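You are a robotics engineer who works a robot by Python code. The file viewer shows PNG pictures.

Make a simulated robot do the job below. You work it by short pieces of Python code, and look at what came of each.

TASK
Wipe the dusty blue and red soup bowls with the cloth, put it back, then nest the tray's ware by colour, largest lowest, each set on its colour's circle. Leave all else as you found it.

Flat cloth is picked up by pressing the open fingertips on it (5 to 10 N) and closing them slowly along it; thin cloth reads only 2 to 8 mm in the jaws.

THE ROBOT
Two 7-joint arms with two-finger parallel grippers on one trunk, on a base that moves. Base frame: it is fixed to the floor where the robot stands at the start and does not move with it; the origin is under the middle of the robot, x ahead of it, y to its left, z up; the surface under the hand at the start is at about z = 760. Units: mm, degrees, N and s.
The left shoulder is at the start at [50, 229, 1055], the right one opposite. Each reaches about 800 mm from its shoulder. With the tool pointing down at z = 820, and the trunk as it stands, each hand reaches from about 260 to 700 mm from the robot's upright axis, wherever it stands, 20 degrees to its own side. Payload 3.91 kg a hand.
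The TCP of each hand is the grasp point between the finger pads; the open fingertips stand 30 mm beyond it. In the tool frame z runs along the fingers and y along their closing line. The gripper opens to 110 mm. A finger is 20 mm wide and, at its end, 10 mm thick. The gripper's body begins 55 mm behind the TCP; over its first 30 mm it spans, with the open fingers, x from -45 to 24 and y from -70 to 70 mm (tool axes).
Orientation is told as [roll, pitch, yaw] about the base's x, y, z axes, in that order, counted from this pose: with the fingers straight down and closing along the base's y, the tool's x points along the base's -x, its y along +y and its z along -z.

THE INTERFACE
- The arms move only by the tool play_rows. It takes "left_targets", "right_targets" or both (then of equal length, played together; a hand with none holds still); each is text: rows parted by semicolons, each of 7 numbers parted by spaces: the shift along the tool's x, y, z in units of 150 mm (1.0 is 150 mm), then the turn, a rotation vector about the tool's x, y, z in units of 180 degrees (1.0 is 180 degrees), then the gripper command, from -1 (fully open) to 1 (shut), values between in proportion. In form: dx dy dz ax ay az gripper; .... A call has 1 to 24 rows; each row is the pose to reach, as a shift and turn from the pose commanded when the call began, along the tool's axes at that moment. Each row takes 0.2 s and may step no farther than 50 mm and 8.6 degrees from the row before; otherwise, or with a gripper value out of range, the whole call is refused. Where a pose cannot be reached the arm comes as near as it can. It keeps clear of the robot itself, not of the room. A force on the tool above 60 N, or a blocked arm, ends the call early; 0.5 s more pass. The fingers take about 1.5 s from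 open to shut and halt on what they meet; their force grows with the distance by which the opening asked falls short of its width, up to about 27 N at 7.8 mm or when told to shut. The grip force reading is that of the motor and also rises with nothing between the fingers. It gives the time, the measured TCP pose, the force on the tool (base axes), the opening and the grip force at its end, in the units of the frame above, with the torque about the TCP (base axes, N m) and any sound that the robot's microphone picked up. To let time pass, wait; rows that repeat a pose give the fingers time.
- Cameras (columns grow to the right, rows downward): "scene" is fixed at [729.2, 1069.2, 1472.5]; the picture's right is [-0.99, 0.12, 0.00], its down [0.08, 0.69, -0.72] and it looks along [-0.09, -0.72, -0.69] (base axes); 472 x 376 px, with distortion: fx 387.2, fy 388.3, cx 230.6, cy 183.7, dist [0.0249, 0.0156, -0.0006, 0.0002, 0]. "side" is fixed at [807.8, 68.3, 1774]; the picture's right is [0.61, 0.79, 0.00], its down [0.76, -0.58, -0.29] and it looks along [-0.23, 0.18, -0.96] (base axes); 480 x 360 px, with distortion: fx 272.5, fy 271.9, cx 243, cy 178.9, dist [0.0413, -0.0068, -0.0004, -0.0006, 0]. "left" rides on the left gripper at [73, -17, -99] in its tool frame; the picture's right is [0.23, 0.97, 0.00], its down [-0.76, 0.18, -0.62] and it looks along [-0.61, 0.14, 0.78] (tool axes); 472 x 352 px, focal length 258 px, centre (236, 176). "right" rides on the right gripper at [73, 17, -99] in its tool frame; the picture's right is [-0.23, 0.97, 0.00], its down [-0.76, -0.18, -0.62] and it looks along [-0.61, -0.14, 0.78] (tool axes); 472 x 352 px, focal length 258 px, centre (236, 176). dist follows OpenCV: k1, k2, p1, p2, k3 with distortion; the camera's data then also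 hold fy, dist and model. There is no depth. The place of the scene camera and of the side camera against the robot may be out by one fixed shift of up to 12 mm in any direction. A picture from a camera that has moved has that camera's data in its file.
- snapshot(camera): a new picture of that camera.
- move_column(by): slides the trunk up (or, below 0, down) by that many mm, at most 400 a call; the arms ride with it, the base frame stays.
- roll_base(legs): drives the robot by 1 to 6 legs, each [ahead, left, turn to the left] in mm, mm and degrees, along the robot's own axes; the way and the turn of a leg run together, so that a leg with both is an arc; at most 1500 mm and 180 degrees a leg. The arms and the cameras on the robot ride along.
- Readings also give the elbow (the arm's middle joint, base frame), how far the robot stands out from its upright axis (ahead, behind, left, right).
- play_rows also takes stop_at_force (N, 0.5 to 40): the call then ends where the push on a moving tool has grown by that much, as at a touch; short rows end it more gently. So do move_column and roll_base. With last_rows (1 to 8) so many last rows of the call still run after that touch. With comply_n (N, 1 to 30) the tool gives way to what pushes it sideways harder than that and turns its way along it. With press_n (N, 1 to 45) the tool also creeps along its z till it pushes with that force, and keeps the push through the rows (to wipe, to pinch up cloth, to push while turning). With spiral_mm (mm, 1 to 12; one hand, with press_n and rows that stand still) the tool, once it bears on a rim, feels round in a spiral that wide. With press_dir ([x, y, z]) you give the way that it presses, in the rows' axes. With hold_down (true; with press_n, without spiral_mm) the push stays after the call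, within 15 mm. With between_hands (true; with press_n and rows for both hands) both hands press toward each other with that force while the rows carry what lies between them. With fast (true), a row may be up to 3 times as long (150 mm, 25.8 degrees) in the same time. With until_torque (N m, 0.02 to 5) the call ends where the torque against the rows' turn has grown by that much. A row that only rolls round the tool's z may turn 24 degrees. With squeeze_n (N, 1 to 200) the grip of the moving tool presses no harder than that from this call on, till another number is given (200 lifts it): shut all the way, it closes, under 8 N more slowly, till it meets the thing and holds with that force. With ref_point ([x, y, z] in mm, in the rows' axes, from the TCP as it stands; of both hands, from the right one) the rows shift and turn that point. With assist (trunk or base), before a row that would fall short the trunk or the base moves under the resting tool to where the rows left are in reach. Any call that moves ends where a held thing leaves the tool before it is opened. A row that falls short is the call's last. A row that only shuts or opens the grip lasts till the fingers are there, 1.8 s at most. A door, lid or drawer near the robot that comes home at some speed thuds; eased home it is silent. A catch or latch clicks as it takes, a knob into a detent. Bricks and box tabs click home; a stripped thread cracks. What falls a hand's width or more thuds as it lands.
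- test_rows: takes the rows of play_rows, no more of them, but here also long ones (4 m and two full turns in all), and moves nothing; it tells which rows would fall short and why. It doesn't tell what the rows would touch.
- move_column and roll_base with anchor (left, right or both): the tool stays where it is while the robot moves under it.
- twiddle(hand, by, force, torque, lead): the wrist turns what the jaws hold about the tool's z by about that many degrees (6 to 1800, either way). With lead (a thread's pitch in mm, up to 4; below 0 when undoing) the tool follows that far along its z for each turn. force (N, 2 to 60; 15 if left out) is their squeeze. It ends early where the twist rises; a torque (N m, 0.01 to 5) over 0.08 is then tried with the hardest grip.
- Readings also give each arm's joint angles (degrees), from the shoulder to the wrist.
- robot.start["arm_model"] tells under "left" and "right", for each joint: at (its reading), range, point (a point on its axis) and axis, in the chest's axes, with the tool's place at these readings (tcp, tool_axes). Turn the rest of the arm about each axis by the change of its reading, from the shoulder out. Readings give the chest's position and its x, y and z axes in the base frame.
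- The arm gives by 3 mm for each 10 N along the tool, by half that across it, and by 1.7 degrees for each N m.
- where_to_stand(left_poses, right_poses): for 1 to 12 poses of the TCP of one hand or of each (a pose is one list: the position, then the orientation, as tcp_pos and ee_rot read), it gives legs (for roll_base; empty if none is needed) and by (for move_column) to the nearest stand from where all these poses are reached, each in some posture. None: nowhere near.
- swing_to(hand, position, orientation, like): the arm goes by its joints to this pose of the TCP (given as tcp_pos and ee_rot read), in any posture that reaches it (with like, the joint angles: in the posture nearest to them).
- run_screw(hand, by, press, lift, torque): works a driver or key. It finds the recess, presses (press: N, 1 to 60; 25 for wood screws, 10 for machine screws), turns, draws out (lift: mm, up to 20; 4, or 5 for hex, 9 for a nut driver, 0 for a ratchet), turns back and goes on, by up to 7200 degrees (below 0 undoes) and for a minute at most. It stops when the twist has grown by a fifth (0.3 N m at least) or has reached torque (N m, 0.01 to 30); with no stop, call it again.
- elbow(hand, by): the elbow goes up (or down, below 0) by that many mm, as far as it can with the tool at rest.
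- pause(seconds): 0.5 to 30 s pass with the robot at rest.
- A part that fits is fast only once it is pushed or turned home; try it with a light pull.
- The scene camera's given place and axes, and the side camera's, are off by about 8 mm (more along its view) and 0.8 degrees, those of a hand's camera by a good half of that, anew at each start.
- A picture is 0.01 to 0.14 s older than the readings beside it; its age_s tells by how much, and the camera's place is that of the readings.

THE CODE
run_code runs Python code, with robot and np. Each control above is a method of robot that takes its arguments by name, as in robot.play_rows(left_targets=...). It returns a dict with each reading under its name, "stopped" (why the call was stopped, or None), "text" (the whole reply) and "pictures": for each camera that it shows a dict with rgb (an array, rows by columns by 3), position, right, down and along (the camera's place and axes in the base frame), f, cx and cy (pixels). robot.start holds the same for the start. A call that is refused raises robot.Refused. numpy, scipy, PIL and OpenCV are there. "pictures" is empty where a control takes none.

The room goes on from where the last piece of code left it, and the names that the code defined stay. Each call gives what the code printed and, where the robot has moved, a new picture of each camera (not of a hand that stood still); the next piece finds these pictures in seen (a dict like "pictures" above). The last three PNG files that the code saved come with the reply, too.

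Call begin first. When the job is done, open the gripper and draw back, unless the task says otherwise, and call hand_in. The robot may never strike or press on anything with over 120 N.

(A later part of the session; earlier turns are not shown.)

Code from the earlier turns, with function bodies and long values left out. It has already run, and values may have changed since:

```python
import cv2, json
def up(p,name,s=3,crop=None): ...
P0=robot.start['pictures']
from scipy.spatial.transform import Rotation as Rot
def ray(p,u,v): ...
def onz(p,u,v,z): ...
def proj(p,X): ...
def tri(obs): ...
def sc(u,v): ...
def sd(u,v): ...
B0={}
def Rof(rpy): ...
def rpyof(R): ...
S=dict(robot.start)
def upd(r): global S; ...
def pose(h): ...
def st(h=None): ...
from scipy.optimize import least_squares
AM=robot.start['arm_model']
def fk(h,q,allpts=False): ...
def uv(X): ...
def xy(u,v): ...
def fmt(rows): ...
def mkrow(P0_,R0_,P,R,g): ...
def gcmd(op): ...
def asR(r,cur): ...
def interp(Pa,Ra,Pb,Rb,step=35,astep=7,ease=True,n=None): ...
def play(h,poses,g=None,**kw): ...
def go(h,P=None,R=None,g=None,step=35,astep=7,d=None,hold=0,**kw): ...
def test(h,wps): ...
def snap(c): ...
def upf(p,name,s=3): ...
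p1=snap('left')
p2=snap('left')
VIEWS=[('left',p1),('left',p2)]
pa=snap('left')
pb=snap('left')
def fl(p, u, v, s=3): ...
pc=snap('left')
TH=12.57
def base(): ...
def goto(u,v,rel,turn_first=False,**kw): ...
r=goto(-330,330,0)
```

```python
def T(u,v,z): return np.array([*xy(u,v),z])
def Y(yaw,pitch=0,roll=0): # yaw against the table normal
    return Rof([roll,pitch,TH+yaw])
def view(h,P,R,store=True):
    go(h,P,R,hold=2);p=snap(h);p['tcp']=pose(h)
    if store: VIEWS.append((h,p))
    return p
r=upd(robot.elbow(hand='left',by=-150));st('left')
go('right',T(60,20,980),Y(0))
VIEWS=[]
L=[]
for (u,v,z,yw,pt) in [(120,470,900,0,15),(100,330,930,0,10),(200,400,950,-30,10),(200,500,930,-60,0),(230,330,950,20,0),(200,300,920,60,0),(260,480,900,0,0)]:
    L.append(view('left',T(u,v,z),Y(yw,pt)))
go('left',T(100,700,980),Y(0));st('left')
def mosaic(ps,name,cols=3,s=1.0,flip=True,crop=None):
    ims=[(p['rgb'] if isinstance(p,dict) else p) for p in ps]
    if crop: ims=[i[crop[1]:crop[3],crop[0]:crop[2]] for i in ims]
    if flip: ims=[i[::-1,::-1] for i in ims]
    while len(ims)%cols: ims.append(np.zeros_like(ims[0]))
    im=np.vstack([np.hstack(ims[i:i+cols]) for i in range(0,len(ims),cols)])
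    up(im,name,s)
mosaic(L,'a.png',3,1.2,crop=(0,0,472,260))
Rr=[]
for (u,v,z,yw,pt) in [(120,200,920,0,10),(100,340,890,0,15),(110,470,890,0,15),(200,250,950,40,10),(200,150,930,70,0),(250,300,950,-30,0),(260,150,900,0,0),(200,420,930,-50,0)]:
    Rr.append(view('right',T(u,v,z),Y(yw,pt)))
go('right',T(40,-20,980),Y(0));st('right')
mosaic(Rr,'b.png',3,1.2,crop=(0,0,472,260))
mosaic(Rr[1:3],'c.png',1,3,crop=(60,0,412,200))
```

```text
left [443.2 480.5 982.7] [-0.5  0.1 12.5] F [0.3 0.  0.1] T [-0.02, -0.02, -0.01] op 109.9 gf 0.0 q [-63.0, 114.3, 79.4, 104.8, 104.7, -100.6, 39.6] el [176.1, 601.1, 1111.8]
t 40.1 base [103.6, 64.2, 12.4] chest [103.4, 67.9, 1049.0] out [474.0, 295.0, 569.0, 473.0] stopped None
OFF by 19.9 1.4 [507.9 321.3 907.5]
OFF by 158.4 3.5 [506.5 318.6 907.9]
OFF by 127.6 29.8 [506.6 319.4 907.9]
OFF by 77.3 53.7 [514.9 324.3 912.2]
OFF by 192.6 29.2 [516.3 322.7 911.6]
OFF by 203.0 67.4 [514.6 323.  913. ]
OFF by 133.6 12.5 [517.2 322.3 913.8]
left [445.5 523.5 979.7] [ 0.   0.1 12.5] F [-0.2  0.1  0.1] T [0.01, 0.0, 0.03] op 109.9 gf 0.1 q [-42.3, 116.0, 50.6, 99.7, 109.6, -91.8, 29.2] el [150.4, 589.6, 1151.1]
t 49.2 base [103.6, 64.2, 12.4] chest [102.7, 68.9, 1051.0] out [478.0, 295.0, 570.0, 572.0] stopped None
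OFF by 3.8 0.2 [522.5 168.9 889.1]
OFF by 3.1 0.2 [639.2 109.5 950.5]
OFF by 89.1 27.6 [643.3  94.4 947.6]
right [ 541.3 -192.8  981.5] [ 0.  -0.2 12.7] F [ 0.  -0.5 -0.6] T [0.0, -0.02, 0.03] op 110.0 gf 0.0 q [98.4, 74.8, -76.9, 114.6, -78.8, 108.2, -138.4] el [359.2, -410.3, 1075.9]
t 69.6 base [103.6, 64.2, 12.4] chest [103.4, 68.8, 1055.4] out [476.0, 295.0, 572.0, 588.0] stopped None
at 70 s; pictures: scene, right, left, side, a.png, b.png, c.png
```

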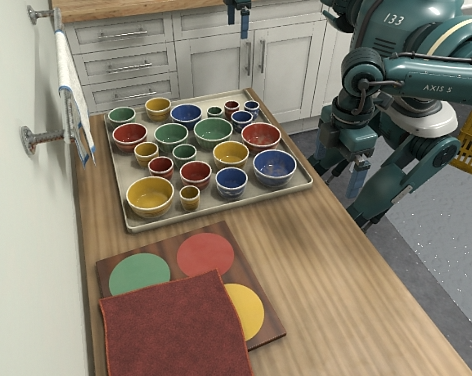

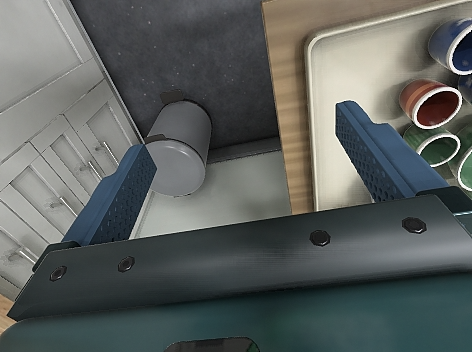

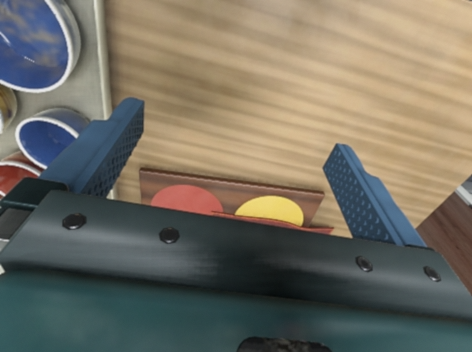

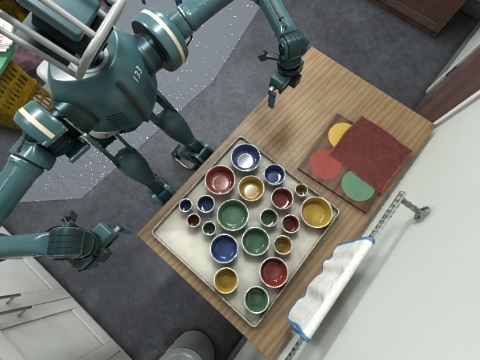

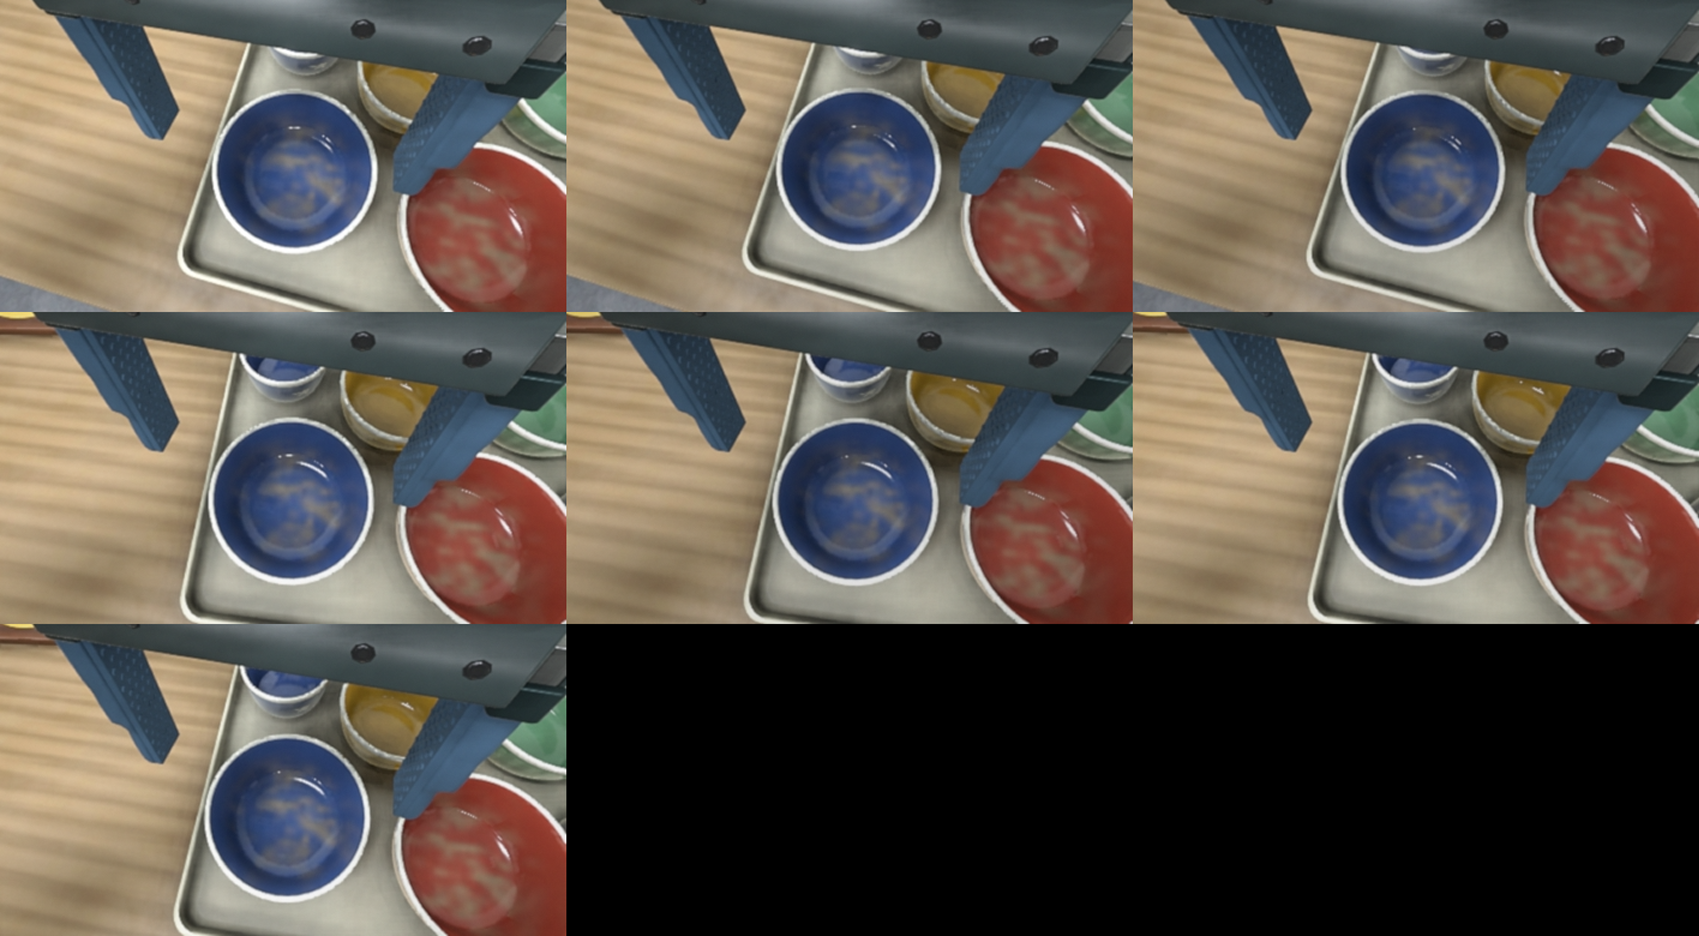

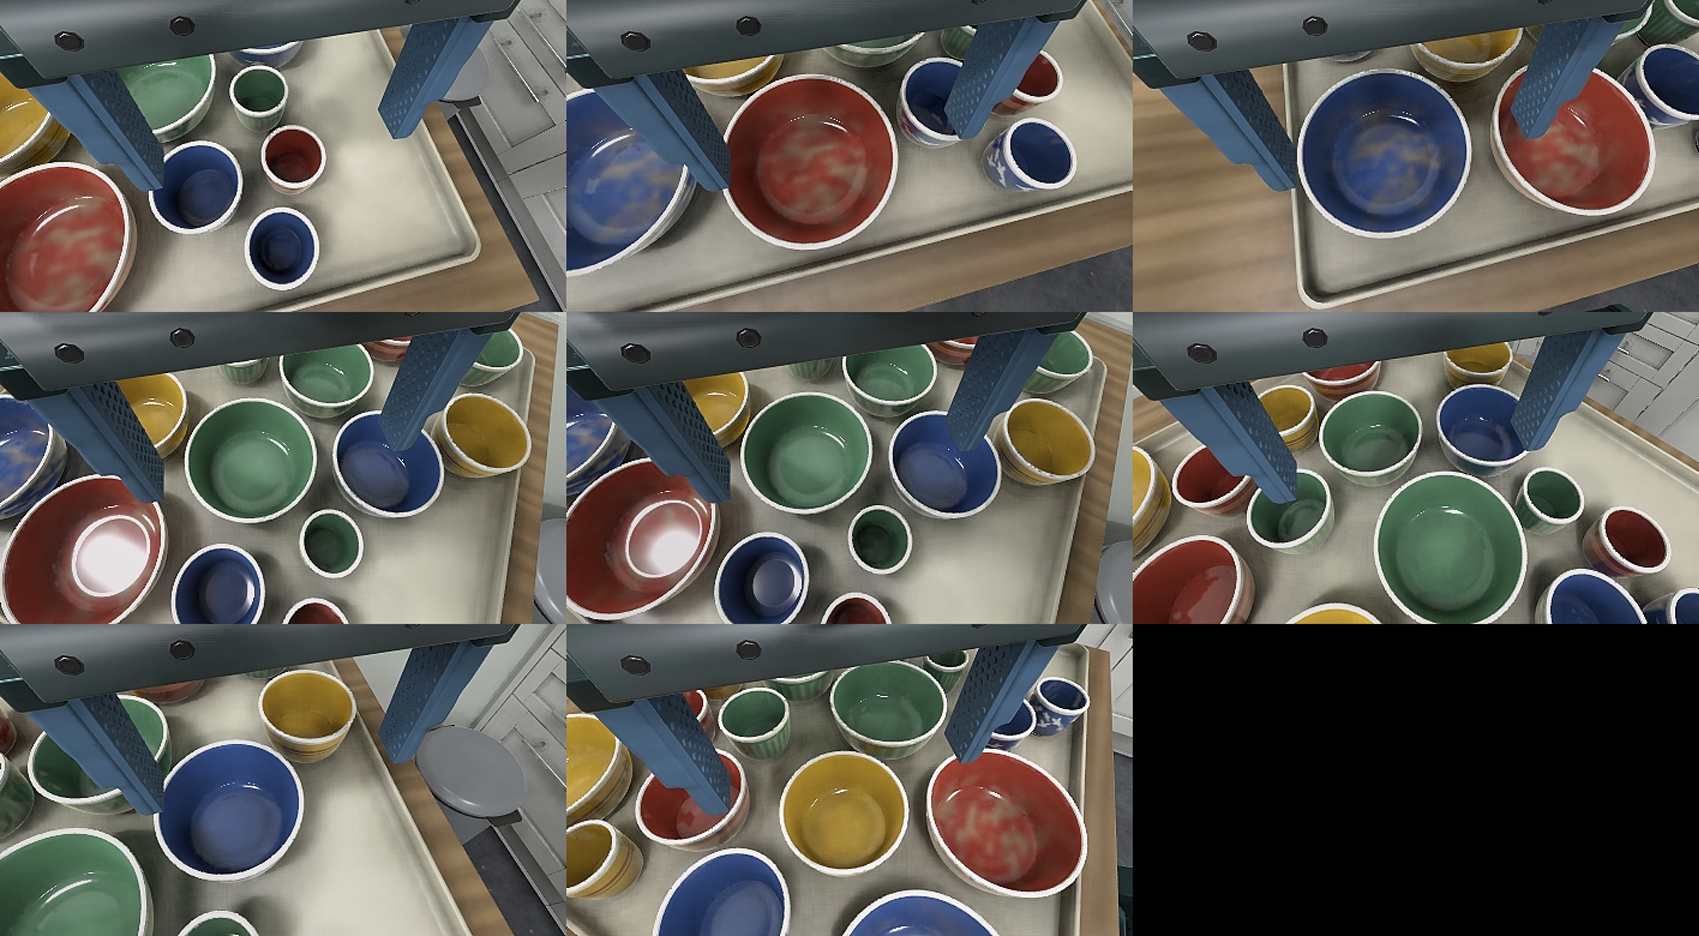

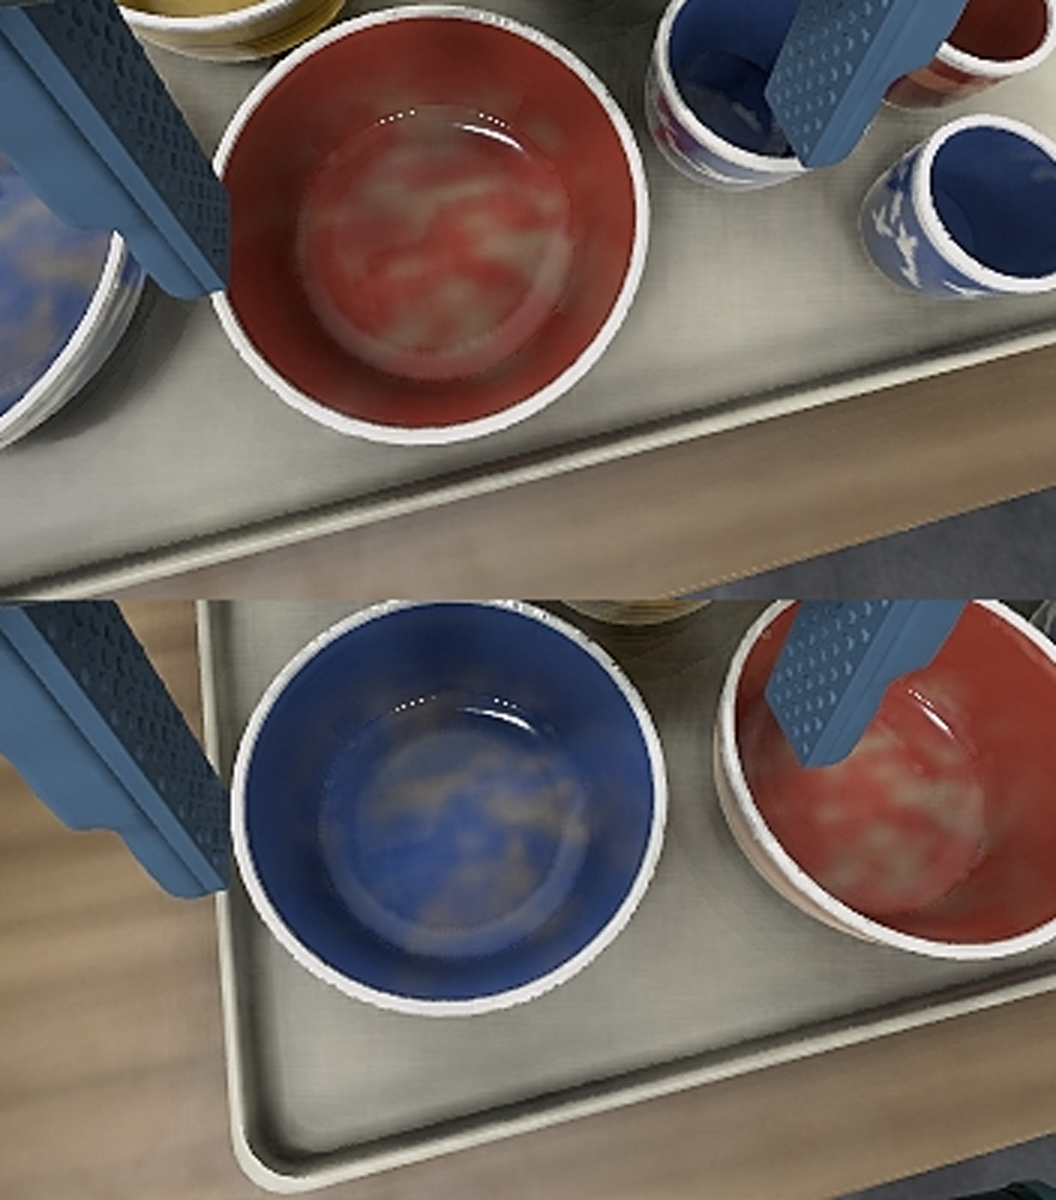

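```python
def chest():
    return np.array(S['chest position'],float),np.array(S['chest axes'],float).T
def ik(h,P,R,q0,ch=None,w=0.02):
    c,A=ch if ch else chest()
    Pl=A.T@(np.array(P)-c);Rl=A.T@R
    rg=np.array(AM[h]['range']);q0=np.clip(np.array(q0,float),rg[:,0]+2.1,rg[:,1]-2.1)
    def f(q):
        p,r=fk(h,q);return np.r_[p-Pl,200*Rot.from_matrix(r.T@Rl).as_rotvec(),w*(q-q0)]
    s=least_squares(f,q0,bounds=(rg[:,0]+2,rg[:,1]-2));e=f(s.x)
    return s.x,np.linalg.norm(e[:6])
QN={'left':[80,55,-55,95,95,-95,70],'right':[90,55,-70,95,-85,100,-120]}
P=T(60,720,970);R=Y(0)
q,e=ik('left',P,R,QN['left']);print(q,e)
r=upd(robot.swing_to(hand='left',position=list(P),orientation=list(rpyof(R)),like=list(q)));st('left')
class Fail(Exception): pass
_go=go
def go(h,P=None,R=None,g=None,step=35,astep=7,d=None,hold=0,fix=0,tol=8,**kw):
    Pc,Rc=pose(h)
    P=Pc.copy() if P is None else np.array(P,float)
    if d is not None: P=P+np.array(d,float)
    R=asR(R,Rc)
    r=play(h,interp(Pc,Rc,P,R,step,astep)+[(P,R)]*hold,g,**kw)
    if r['stopped']:
        if 'stop_at_force' in kw: return r
        raise Fail(r['stopped'])
    for i in range(fix+1):
        Pn,Rn=pose(h);e=np.linalg.norm(Pn-P);ea=np.degrees(Rot.from_matrix(Rn.T@R).magnitude())
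        if e>tol or ea>3: print(r['text']);raise Fail('off by %.1f mm %.1f deg'%(e,ea))
        if i==fix or (e<.5 and ea<.3): break
        r=play(h,[(P,R)]*2,**kw)
    return r
```

```text
[  78.7   75.2  -57.1  107.9   94.1 -111.8   32.8] 0.005522995651288785
left [400.  533.9 969.8] [ 0.  -0.1 12.7] F [ 0.5 -0.1  0.2] T [-0.01, 0.0, 0.02] op 109.9 gf 0.0 q [75.5, 74.8, -53.1, 108.0, 93.4, -112.9, 33.0] el [133.9, 612.2, 1043.6]
t 74.0 base [103.6, 64.2, 12.4] chest [103.5, 68.6, 1054.9] out [437.0, 295.0, 590.0, 587.0] stopped None
at 74 s; pictures: scene, left, side
```

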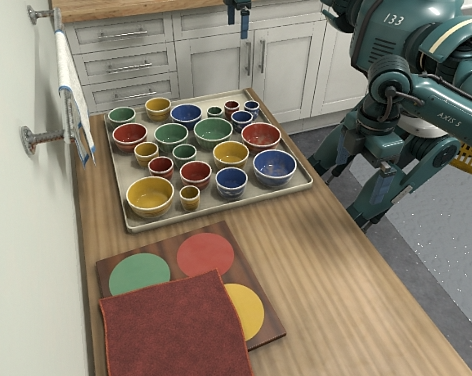

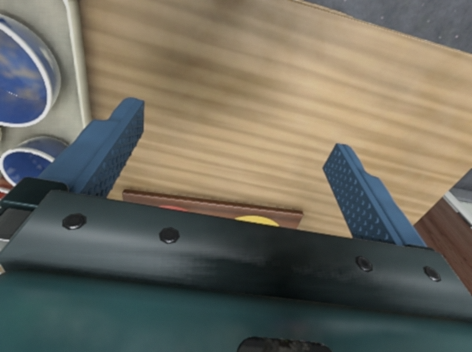

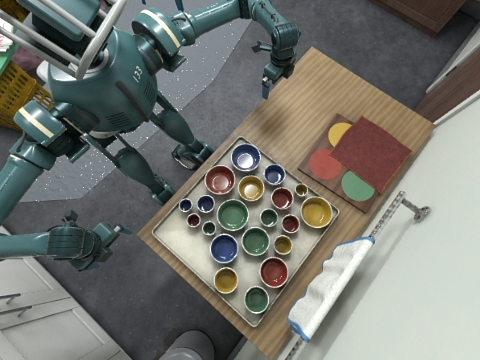

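```python
VIEWS=[v for v in VIEWS if v[0]=='right']+[('left',L[0]),('left',L[5])]
L=[]
for (u,v,z,yw,pt) in [(100,330,930,0,10),(200,400,950,-30,10),(200,500,930,-70,0),(230,330,950,15,0),(200,300,920,45,0),(260,480,900,0,0),(150,250,900,-30,0),(250,650,940,20,-10)]:
    print(test('left',[(T(u,v,z),Y(yw,pt))])['text'])
    L.append(view('left',T(u,v,z),Y(yw,pt)))
go('left',T(60,720,950),Y(0));st('left')
mosaic(L,'a.png',3,1.2,crop=(0,0,472,260))
SIDE0=[snap('side') for i in range(4)];SCENE0=[snap('scene') for i in range(4)]
def avg(ps):
    p=dict(ps[0]);p['rgb']=np.mean([q['rgb'].astype(float) for q in ps],0).round().astype(np.uint8);return p
SIDE0=avg(SIDE0);SCENE0=avg(SCENE0)
print(SIDE0['position'],L[0]['position'],L[0]['tcp'][0],L[0]['tcp'][1].T@(L[0]['position']-L[0]['tcp'][0]))
```

```text
every row is in reach
every row is in reach
every row is in reach
every row is in reach
every row is in reach
every row is in reach
every row is in reach
every row is in reach
left [401.7 534.1 948.4] [ 0.2  0.1 13. ] F [0.1 0.8 0.1] T [-0.01, -0.02, -0.03] op 109.9 gf 0.0 q [94.4, 78.2, -80.5, 109.5, 95.4, -102.8, 32.6] el [117.8, 613.8, 1070.4]
t 97.0 base [103.6, 64.2, 12.4] chest [103.7, 67.9, 1061.0] out [438.0, 295.0, 590.0, 588.0] stopped None
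[ 807.8   68.3 1774. ] [ 474.8  135.  1040.8] [524.  164.2 929. ] [  73.3  -18.  -100.4]
at 97 s; pictures: scene, left, side, a.png
```

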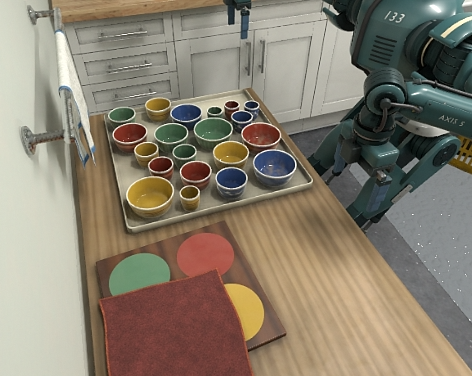

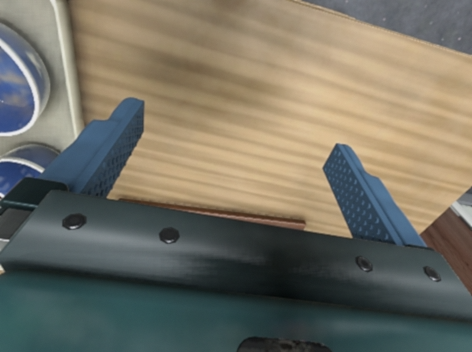

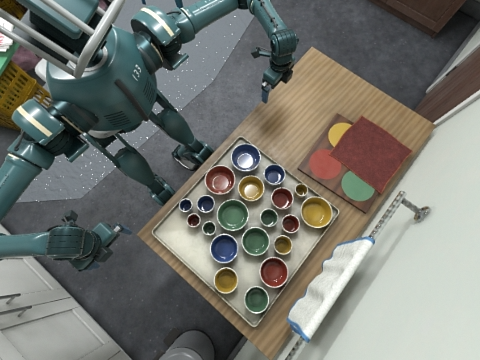

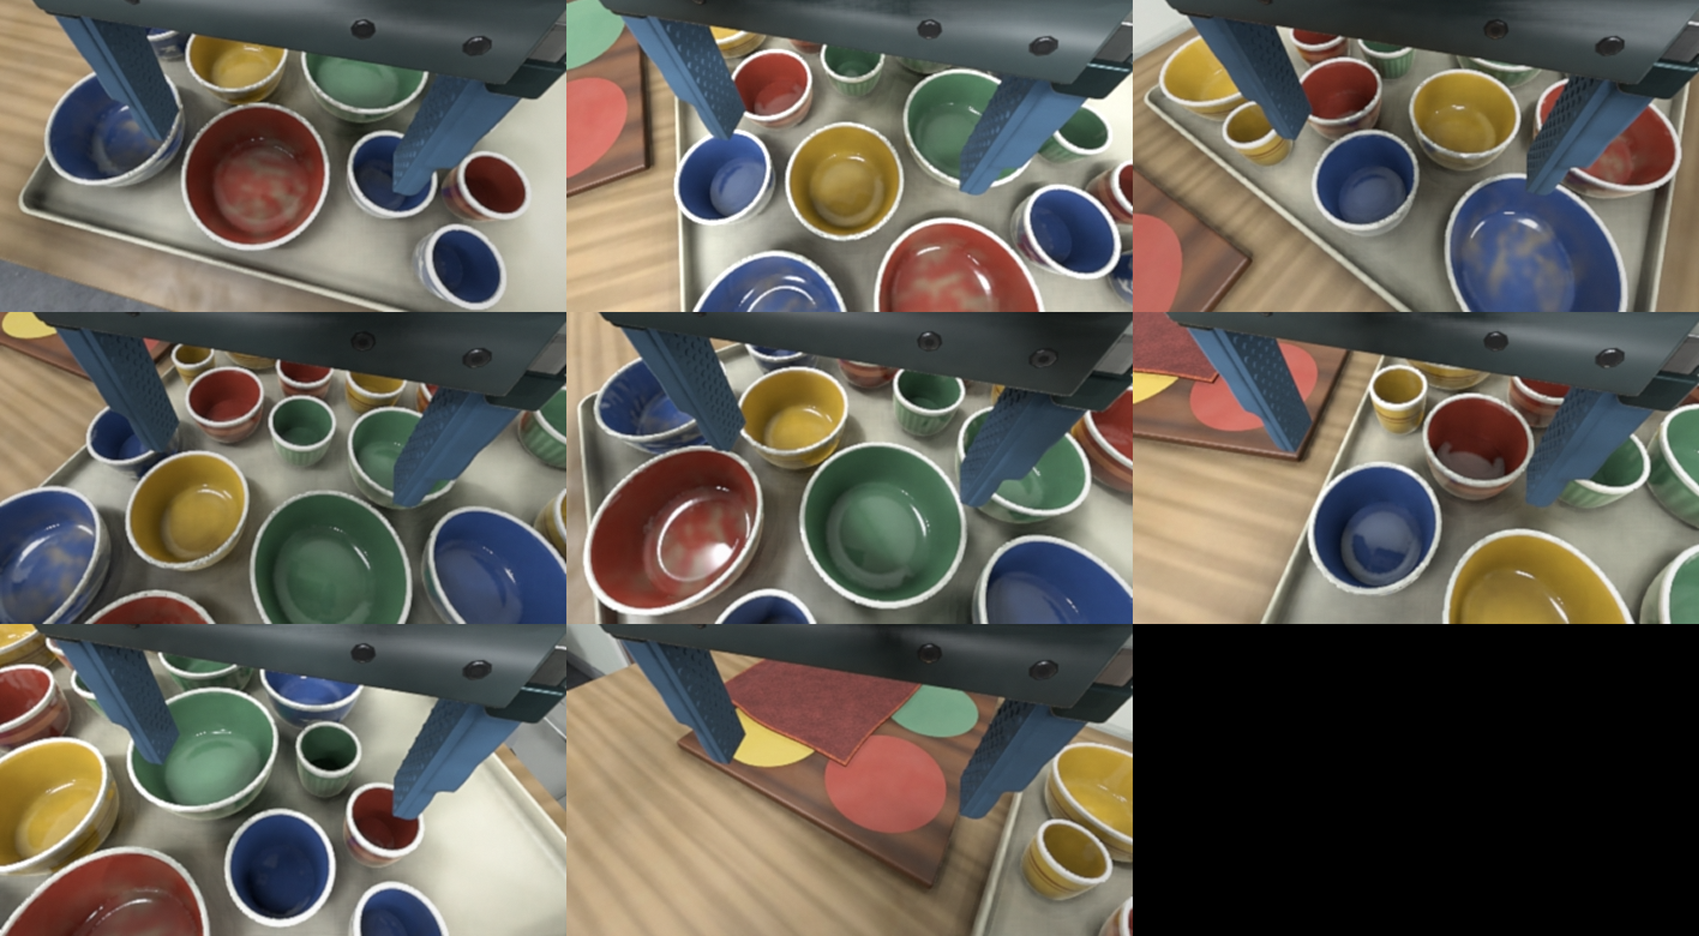

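```python
from scipy.ndimage import map_coordinates
CAL={c:np.zeros(6) for c in ['left','right','side','scene']}
def cal(c,p,x=None):
    x=CAL[c] if x is None else x
    A=np.stack([p['right'],p['down'],p['along']],1).astype(float)
    Uu,_,Vt=np.linalg.svd(A);A=Uu@Vt
    q=dict(p);q['position']=np.array(p['position'])+A@x[:3]
    A=A@Rot.from_rotvec(np.radians(x[3:])).as_matrix()
    q['right'],q['down'],q['along']=A[:,0],A[:,1],A[:,2];return q
MASK={}
m=np.ones((352,472),np.uint8)
cv2.fillPoly(m,[np.array([(0,180),(40,165),(88,116),(108,114),(120,93),(148,95),(148,135),(112,193),(345,231),(318,165),(334,139),(354,143),(369,168),(383,172),(428,240),(472,250),(472,352),(0,352)])],0);MASK['left']=m
m=np.ones((352,472),np.uint8)
cv2.fillPoly(m,[np.array([(472,180),(440,165),(395,119),(375,118),(358,96),(331,98),(331,138),(368,197),(135,233),(161,168),(146,139),(126,143),(112,168),(97,174),(55,238),(0,250),(0,352),(472,352)])],0);MASK['right']=m
MASK['side']=np.ones((360,480),np.uint8);MASK['scene']=np.ones((376,472),np.uint8)
def rimpts(c,p,b,win=4.,n=48,mask=None,tt=1.8):
    """b=(x,y,z,r). returns angle, px point of the white rim's inner edge"""
    q=cal(c,p);W=p['rgb'].min(2).astype(float);mask=MASK[c] if mask is None else mask
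    a=np.arange(n)*2*np.pi/n
    X=np.stack([b[0]+b[3]*np.cos(a),b[1]+b[3]*np.sin(a),np.full(n,b[2])],1)
    dep=(X-q['position'])@q['along']
    if dep.min()<40: return []
    U=proj(q,X);Tn=np.roll(U,-1,0)-np.roll(U,1,0);N=np.stack([Tn[:,1],-Tn[:,0]],1);N/=np.linalg.norm(N,axis=1)[:,None]
    if ((U-U.mean(0))*N).sum()<0: N=-N
    out=[];H,Wd=W.shape
    for i in range(n):
        k=q['f']/dep[i];w=max(win*k,1.6);s=np.arange(-w-tt*k-1.5,w-tt*k+2.5,.25)
        pts=U[i]+s[:,None]*N[i]
        if pts[:,0].min()<1 or pts[:,1].min()<1 or pts[:,0].max()>Wd-2 or pts[:,1].max()>H-2: continue
        if not mask[pts[:,1].round().astype(int),pts[:,0].round().astype(int)].all(): continue
        v=map_coordinates(W,[pts[:,1],pts[:,0]],order=1)
        lo=v[:4].mean();hi=v.max()
        if hi-lo<55 or hi<130: continue
        th=(lo+hi)/2;j=np.argmax(v>th)
        if j<3: continue
        se=s[j-1]+.25*(th-v[j-1])/(v[j]-v[j-1])
        out.append((a[i],*(U[i]+se*N[i]),*N[i]))
    return np.array(out)
def rimres(q,b,o,tt):
    a=o[:,0];X=np.stack([b[0]+b[3]*np.cos(a),b[1]+b[3]*np.sin(a),np.full(len(a),b[2])],1)
    dep=(X-q['position'])@q['along']
    return ((proj(q,X)-o[:,1:3])*o[:,3:5]).sum(1)-tt*q['f']/dep
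names=list(B0);RAD={'5':55,'4':48,'3':39,'2':30,'1':22}
BW={k:np.array([B0[k][0],B0[k][1],800,RAD[k[1]]]) for k in names}
ALL=VIEWS+[('side',SIDE0),('scene',SCENE0),('right',P0['right']),('left',P0['left'])]
cams=['left','right','side','scene'];TT=np.array([1.8,1.8,1.8,1.8])
for it,win in enumerate([9,6,4,3,2.5]):
    obs=[]
    for vi,(c,p) in enumerate(ALL):
        for bi,k in enumerate(names):
            o=rimpts(c,p,BW[k],win,n=36,tt=TT[cams.index(c)])
            if len(o)>=8: obs.append((vi,bi,o))
    def f(x):
        qs=[cal(c,p,x[6*cams.index(c):6*cams.index(c)+6]) for c,p in ALL]
        r=[rimres(qs[vi],x[28+4*bi:32+4*bi],o,x[24+cams.index(ALL[vi][0])])*(2 if ALL[vi][0] in('side','scene') else 1) for vi,bi,o in obs]
        return np.concatenate(r+[x[:24]*np.tile([.1,.1,.1,1,1,1],4),(x[24:25]-1.8)*20,(x[25:28]-x[24])*.5])
    x0=np.r_[np.concatenate([CAL[c] for c in cams]),TT,np.concatenate([BW[k] for k in names])]
    s=least_squares(f,x0,loss='soft_l1',f_scale=.5,max_nfev=12);x=s.x
    for i,c in enumerate(cams): CAL[c]=x[6*i:6*i+6]
    TT=x[24:28]
    for i,k in enumerate(names): BW[k]=x[28+4*i:32+4*i]
    print(it,len(s.fun),np.median(abs(f(x))))
np.set_printoptions(precision=2)
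print(CAL,TT)
for k in names: print(k,BW[k],uv(BW[k]),sum(len(o) for vi,bi,o in obs if names[bi]==k))
def overlay(c,p,bs,s=3,col=(255,0,255)):
    q=cal(c,p);im=cv2.resize(p['rgb'],None,fx=s,fy=s,interpolation=cv2.INTER_CUBIC);a=np.linspace(0,2*np.pi,40)
    for b in bs:
        X=np.stack([b[0]+b[3]*np.cos(a),b[1]+b[3]*np.sin(a),np.full(len(a),b[2])],1)
        if ((X-q['position'])@q['along']).min()<30: continue
        for u in (proj(q,X)+.5)*s-.5:
            if abs(u).max()<5000: cv2.circle(im,(int(round(u[0])),int(round(u[1]))),1,col,-1)
    return im
mosaic([overlay(c,p,BW.values(),2) for c,p in [ALL[3],ALL[7],ALL[11],ALL[13]]],'a.png',2,1,crop=(0,0,944,500))
```

```text
0 3303 1.327890959649221
1 3217 0.5569734573910881
2 4127 0.4659247719258376
3 4527 0.27075247923270607
4 4549 0.270987139343978
{'left': array([-5.84,  2.33, -7.12, -0.21,  0.72, -0.19]), 'right': array([-0.29,  2.91, -7.65, -0.02, -0.36, -0.23]), 'side': array([-1.52, -6.84,  3.07,  0.3 ,  0.47, -0.12]), 'scene': array([ 9.02, -5.13,  9.18,  0.21,  0.27, -0.36])} [1.75 1.42 2.53 1.99]
B5 [510.31 316.39 818.66  54.19] [119.32 482.99] 296
R5 [523.26 187.74 818.41  54.13] [103.95 354.61] 370
G5 [654.82 146.95 818.24  54.03] [223.48 286.15] 353
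Y5 [826.59 387.72 818.63  53.95] [443.53 483.76] 101
B4 [728.33  54.86 817.66  46.13] [275.18 180.28] 246
R4 [890.09 140.43 817.52  46.12] [451.68 228.58] 72
G4 [774.79 154.53 817.8   46.22] [342.21 267.44] 213
Y4 [617.5  258.02 818.32  46.25] [211.23 402.69] 321
B3 [628.14 359.38 818.59  38.32] [243.68 499.3 ] 212
R3 [714.74 323.84 818.45  37.98] [320.47 445.76] 239
G3 [920.07  43.3  817.15  38.13] [459.8  127.25] 99
Y3 [813.84  -0.28 817.38  38.15] [346.63 107.84] 192
B2 [564.58  94.9  818.59  30.02] [124.07 255.  ] 356
R2 [802.68 288.4  818.02  30.36] [398.58 392.02] 102
G2 [740.4  241.7  818.12  30.14] [327.63 360.01] 215
Y2 [841.48 220.95 817.81  29.99] [421.77 317.74] 98
B1 [525.64  35.1  818.65  22.19] [ 73.05 205.11] 258
R1 [586.84  26.79 818.18  22.22] [130.97 183.68] 286
G1 [642.16  54.27 818.41  22.24] [190.94 198.46] 306
Y1 [733.62 399.58 819.04  22.3 ] [355.38 515.57] 186
at 97 s; pictures: a.png
```

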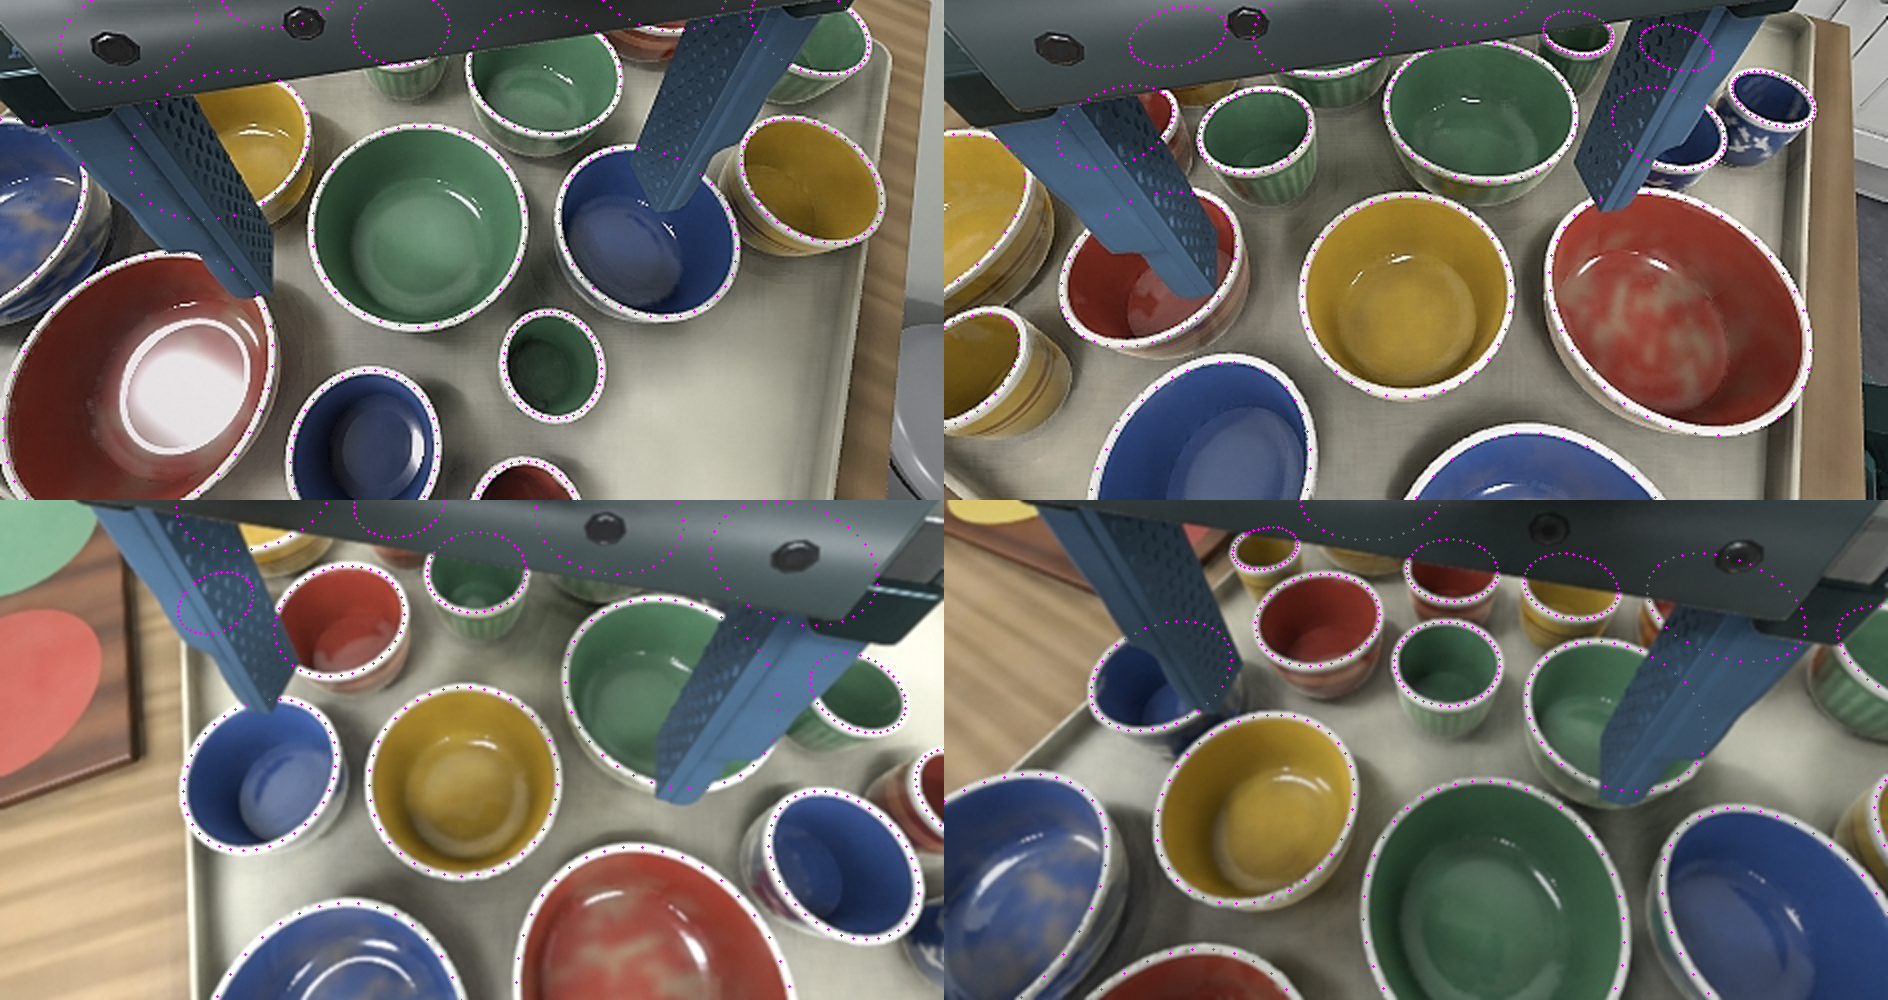

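```python
for c,p in VIEWS: print(c,p['tcp'][1].T@(p['position']-p['tcp'][0]), p['tcp'][1].T@p['along']*100)
r=robot.snapshot(camera='left');print(r['text'])
r=upd(robot.pause(seconds=1));st()
ims=[]
for h in ['left','right']:
    p=snap(h);P,R=pose(h);print(h,R.T@(p['position']-P))
    im=cv2.resize(p['rgb'],None,fx=4,fy=4,interpolation=cv2.INTER_CUBIC)
    X=np.array([P+R@np.array([x,y,30]) for x in(-10,10) for y in (-55,55)])
    for q,col in [(p,(255,0,0)),(cal(h,p),(0,255,0))]:
        for u in (proj(q,X)+.5)*4-.5: cv2.circle(im,(int(u[0]),int(u[1])),3,col,-1)
    ims.append(im[300:800,350:1600])
up(np.vstack(ims),'a.png',1)
```

```text
right [ 74.78  17.41 -99.25] [-60.74 -14.27  78.15]
right [ 73.57  17.58 -99.61] [-60.52 -14.32  78.3 ]
right [ 74.82  16.78 -97.96] [-60.67 -14.22  78.21]
right [ 74.04  17.24 -97.73] [-60.63 -14.07  78.27]
right [ 74.34  18.35 -97.85] [-60.77 -14.1   78.15]
right [ 73.37  16.36 -97.84] [-60.68 -14.05  78.23]
right [ 73.94  18.4  -98.77] [-60.71 -14.31  78.16]
right [ 71.    16.16 -98.35] [-60.76 -14.13  78.17]
left [ 74.07 -16.97 -97.58] [-60.53  14.17  78.33]
left [ 73.38 -18.02 -99.27] [-60.65  14.25  78.23]
left [  73.29  -18.03 -100.38] [-60.68  14.22  78.2 ]
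left [ 74.22 -16.47 -98.64] [-60.66  14.13  78.23]
left [ 72.05 -17.74 -98.92] [-60.73  14.08  78.19]
left [ 72.41 -17.87 -99.34] [-60.45  14.3   78.36]
left [ 75.13 -16.21 -98.45] [-60.71  14.06  78.21]
left [  72.88  -16.23 -100.3 ] [-60.6   13.95  78.31]
left [ 72.05 -16.28 -97.96] [-60.67  14.19  78.21]
left [ 72.34 -17.92 -97.94] [-61.01  14.29  77.93]
taken
left [402.1 534.1 948.3] [ 0.2  0.1 13.1] F [ 0.2 -0.3 -1.1] T [0.07, 0.02, -0.01] op 109.9 gf 0.0 q [94.4, 78.0, -80.5, 109.4, 95.4, -102.8, 32.7] el [120.5, 609.4, 1069.8]
right [ 541.4 -192.5  981.3] [-0.1 -0.1 12.6] F [-1.   0.7 -0.8] T [-0.01, -0.03, 0.02] op 110.0 gf 0.0 q [100.5, 75.2, -80.4, 115.0, -79.0, 106.6, -138.5] el [357.5, -410.3, 1083.5]
t 98.0 base [103.6, 64.2, 12.4] chest [103.7, 67.9, 1061.0] out [438.0, 295.0, 590.0, 588.0] stopped None
left [ 73.51 -16.58 -97.43]
right [ 73.25  16.55 -98.76]
at 98 s; pictures: scene, side, a.png
```

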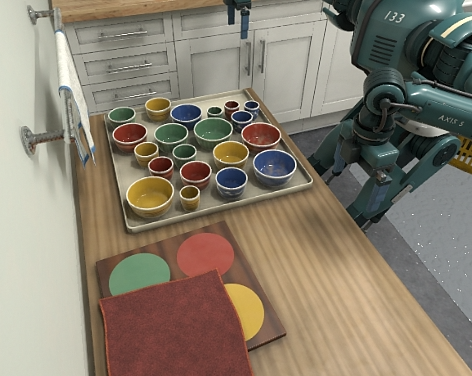

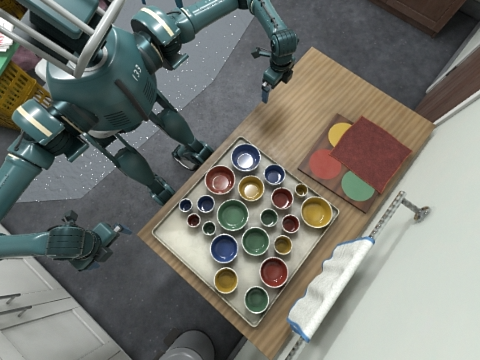

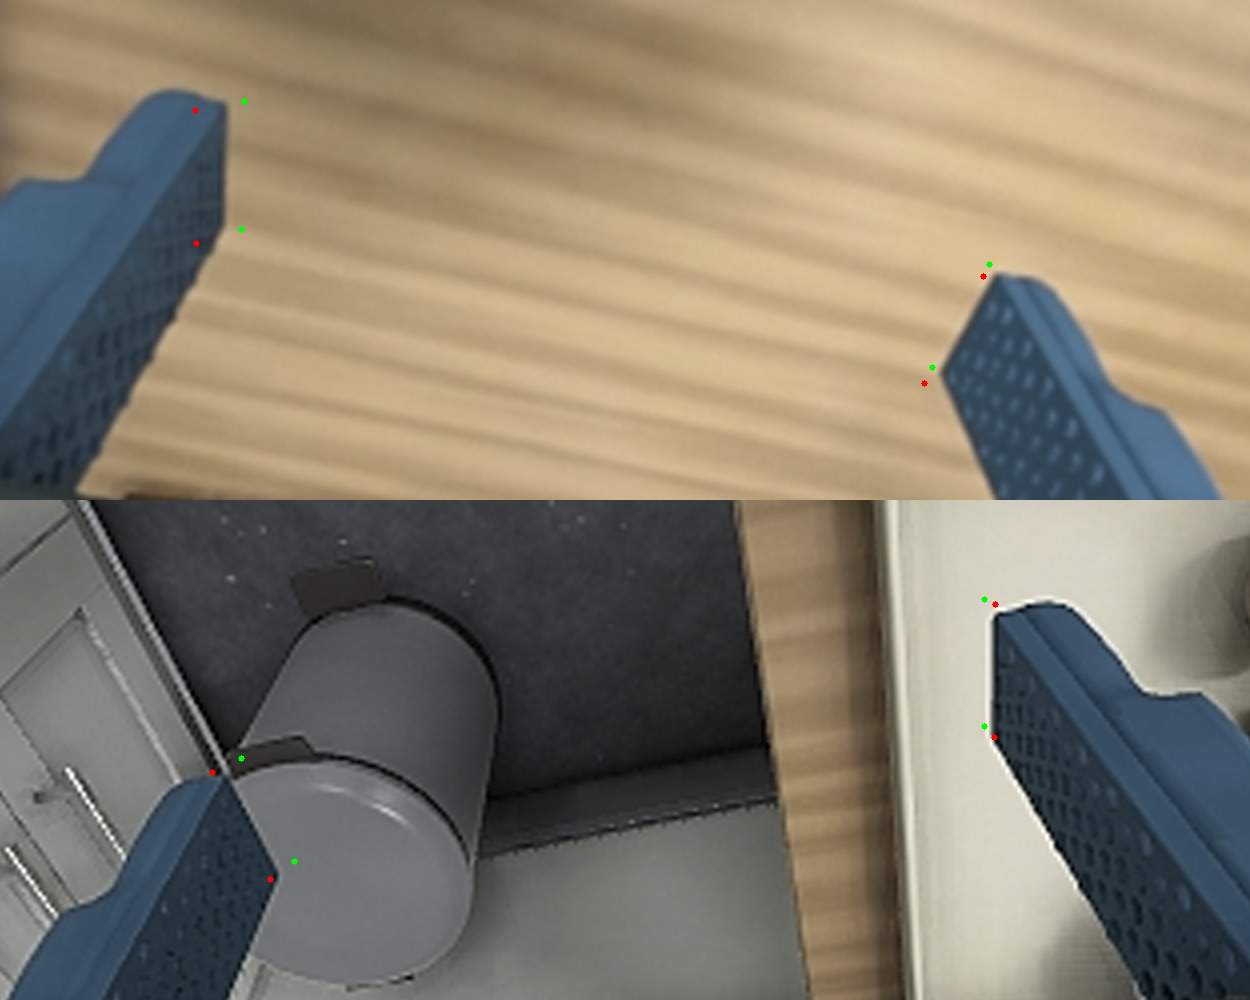

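```python
TIP={'left':[((10,-55,30),(226,103)),((-10,-55,30),(225,226)),((10,55,30),(996,274)),((-10,55,30),(941,374))],
'right':[((10,55,30),(997,113)),((-10,55,30),(995,238)),((10,-55,30),(224,276)),((-10,-55,30),(279,376))]}
NOM={}
for h in ['left','right']:
    vs=[p for c,p in VIEWS if c==h]
    NOM[h]={k:np.mean([p['tcp'][1].T@(p[k]-(p['tcp'][0] if k=='position' else 0)) for p in vs],0) for k in ['position','right','down','along']}
    NOM[h].update(f=258.,cx=236.,cy=176.);print(NOM[h])
def fromtcp(h,p):
    P,R=p['tcp'];q=dict(p)
    for k in ['position','right','down','along']: q[k]=R@NOM[h][k]+(P if k=='position' else 0)
    return q
ALL=VIEWS+[('side',SIDE0),('scene',SCENE0)]
obs=[]
for vi,(c,p) in enumerate(ALL):
    for bi,k in enumerate(names):
        o=rimpts(c,p,BW[k],2.5,n=36,tt=TT[cams.index(c)])
        if len(o)>=8: obs.append((vi,bi,o))
nv=len(VIEWS)
def f(x):
    qs=[]
    for vi,(c,p) in enumerate(ALL):
        q=cal(c,p,x[6*cams.index(c):6*cams.index(c)+6])
        if vi<nv: q['position']=q['position']+x[74+3*vi:77+3*vi]
        qs.append(q)
    def bb(bi): return [x[28+2*bi],x[29+2*bi],x[68],x[68+int(names[bi][1])]]
    r=[rimres(qs[vi],bb(bi),o,x[24+cams.index(ALL[vi][0])])*(2 if ALL[vi][0] in('side','scene') else 1) for vi,bi,o in obs]
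    for i,h in enumerate(['left','right']):
        q=cal(h,NOM[h],x[6*i:6*i+6])
        for X,(u,v) in TIP[h]: r.append(3*(proj(q,X)[0]-[(u+350+.5)/4-.5,(v+300+.5)/4-.5]))
    return np.concatenate(r+[x[:24]*np.tile([.1,.1,.1,1,1,1],4),(x[24:25]-1.8)*20,(x[25:28]-x[24])*.5,x[74:]*1.0])
x0=np.r_[np.concatenate([CAL[c] for c in cams]),TT,np.concatenate([BW[k][:2] for k in names]),818,22,30,38,46,54,np.zeros(3*nv)]
s=least_squares(f,x0,loss='soft_l1',f_scale=1,max_nfev=25);x=s.x;print(np.median(abs(f(x))))
for i,c in enumerate(cams): CAL[c]=x[6*i:6*i+6]
TT=x[24:28];print(CAL,TT,x[68:74])
for i,k in enumerate(names): BW[k]=np.array([x[28+2*i],x[29+2*i],x[68],x[68+int(k[1])]]);print(k,BW[k],uv(BW[k]))
for vi,(c,p) in enumerate(VIEWS): print(c,x[74+3*vi:77+3*vi],fromtcp(c,p)['position']-p['position'])
for h in ['left','right']:
    q=cal(h,NOM[h]);print([proj(q,X)[0]-[(u+350+.5)/4-.5,(v+300+.5)/4-.5] for X,(u,v) in TIP[h]])
```

```text
{'position': array([ 73.18, -17.17, -98.88]), 'right': array([0.23, 0.97, 0.  ]), 'down': array([-0.76,  0.18, -0.62]), 'along': array([-0.61,  0.14,  0.78]), 'f': 258.0, 'cx': 236.0, 'cy': 176.0}
{'position': array([ 73.73,  17.28, -98.42]), 'right': array([-0.23,  0.97,  0.  ]), 'down': array([-0.76, -0.18, -0.62]), 'along': array([-0.61, -0.14,  0.78]), 'f': 258.0, 'cx': 236.0, 'cy': 176.0}
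0.14517902067063426
{'left': array([-3.86,  0.39, -1.43, -0.06,  0.39, -0.23]), 'right': array([-0.22,  0.42, -1.98, -0.04, -0.38, -0.17]), 'side': array([ 1.15, -3.74,  7.64,  0.35,  0.38,  0.01]), 'scene': array([ 9.53,  1.74, 11.53,  0.28,  0.18, -0.16])} [1.75 1.45 2.65 2.01] [811.77  22.31  30.28  38.24  46.27  54.28]
B5 [511.23 317.38 811.77  54.28] [120.43 483.76]
R5 [523.89 188.55 811.77  54.28] [104.74 355.26]
G5 [655.78 147.34 811.77  54.28] [224.5  286.33]
Y5 [828.05 387.66 811.77  54.28] [444.95 483.38]
B4 [729.31  54.81 811.77  46.27] [276.12 180.01]
R4 [891.38 140.15 811.77  46.27] [452.88 228.02]
G4 [775.96 154.5  811.77  46.27] [343.35 267.15]
Y4 [618.35 258.85 811.77  46.27] [212.24 403.31]
B3 [629.23 360.05 811.77  38.24] [244.9  499.72]
R3 [715.97 324.31 811.77  38.24] [321.77 445.95]
G3 [921.06  42.93 811.77  38.24] [460.68 126.67]
Y3 [814.65  -0.53 811.77  38.24] [347.37 107.42]
B2 [565.23  95.2  811.77  30.28] [124.76 255.15]
R2 [804.21 288.49 811.77  30.28] [400.09 391.78]
G2 [741.46 242.06 811.77  30.28] [328.74 360.12]
Y2 [842.97 220.84 811.77  30.28] [423.2  317.32]
B1 [526.09  35.37 811.77  22.31] [ 73.54 205.28]
R1 [587.47  26.76 811.77  22.31] [131.58 183.51]
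G1 [643.15  54.05 811.77  22.31] [191.86 198.02]
Y1 [734.94 399.93 811.77  22.31] [356.74 515.63]
right [ 0.05  0.52 -0.31] [ 0.9   0.08 -1.  ]
right [ 0.15  1.54 -0.32] [-0.39 -0.39 -1.11]
right [0.21 2.04 0.37] [1.04 0.75 0.16]
right [ 0.4  -0.45  0.51] [0.22 0.36 0.63]
right [ 0.03 -0.62  0.43] [ 1.26 -0.02  0.47]
right [-0.24  0.39  0.79] [-0.08  0.99  0.58]
right [-0.37 -0.02 -0.51] [ 0.44 -1.05 -0.35]
right [-1.3   3.37  0.44] [-1.48  2.56  0.09]
left [ 1.34 -0.41  0.4 ] [1.18 0.06 1.05]
left [ 0.7  -0.18 -0.17] [ 0.03  0.84 -0.44]
left [ 0.42 -0.17 -0.17] [-0.34  0.8  -1.5 ]
left [ 0.52  0.2  -0.26] [ 0.8  -0.99  0.05]
left [0.02 1.62 0.02] [-0.13  1.26 -0.04]
left [-0.19 -0.71  0.02] [-1.01  0.25 -0.45]
left [ 0.59 -0.19 -0.27] [1.86 1.13 0.42]
left [-0.2  -1.52 -0.59] [-0.09 -0.98 -1.42]
left [-1.62 -0.61  0.6 ] [-1.35 -0.52  0.91]
left [-1.64 -1.19 -0.79] [-1.24  0.11  0.78]
[array([ 0.37, -0.24]), array([-0.04,  1.95]), array([ 0.28, -0.59]), array([-0.85,  0.9 ])]
[array([-0.36, -0.4 ]), array([-0.06,  1.05]), array([ 0.02, -0.52]), array([0.36, 0.91])]
at 98 s; pictures: none, as the robot has not moved
```

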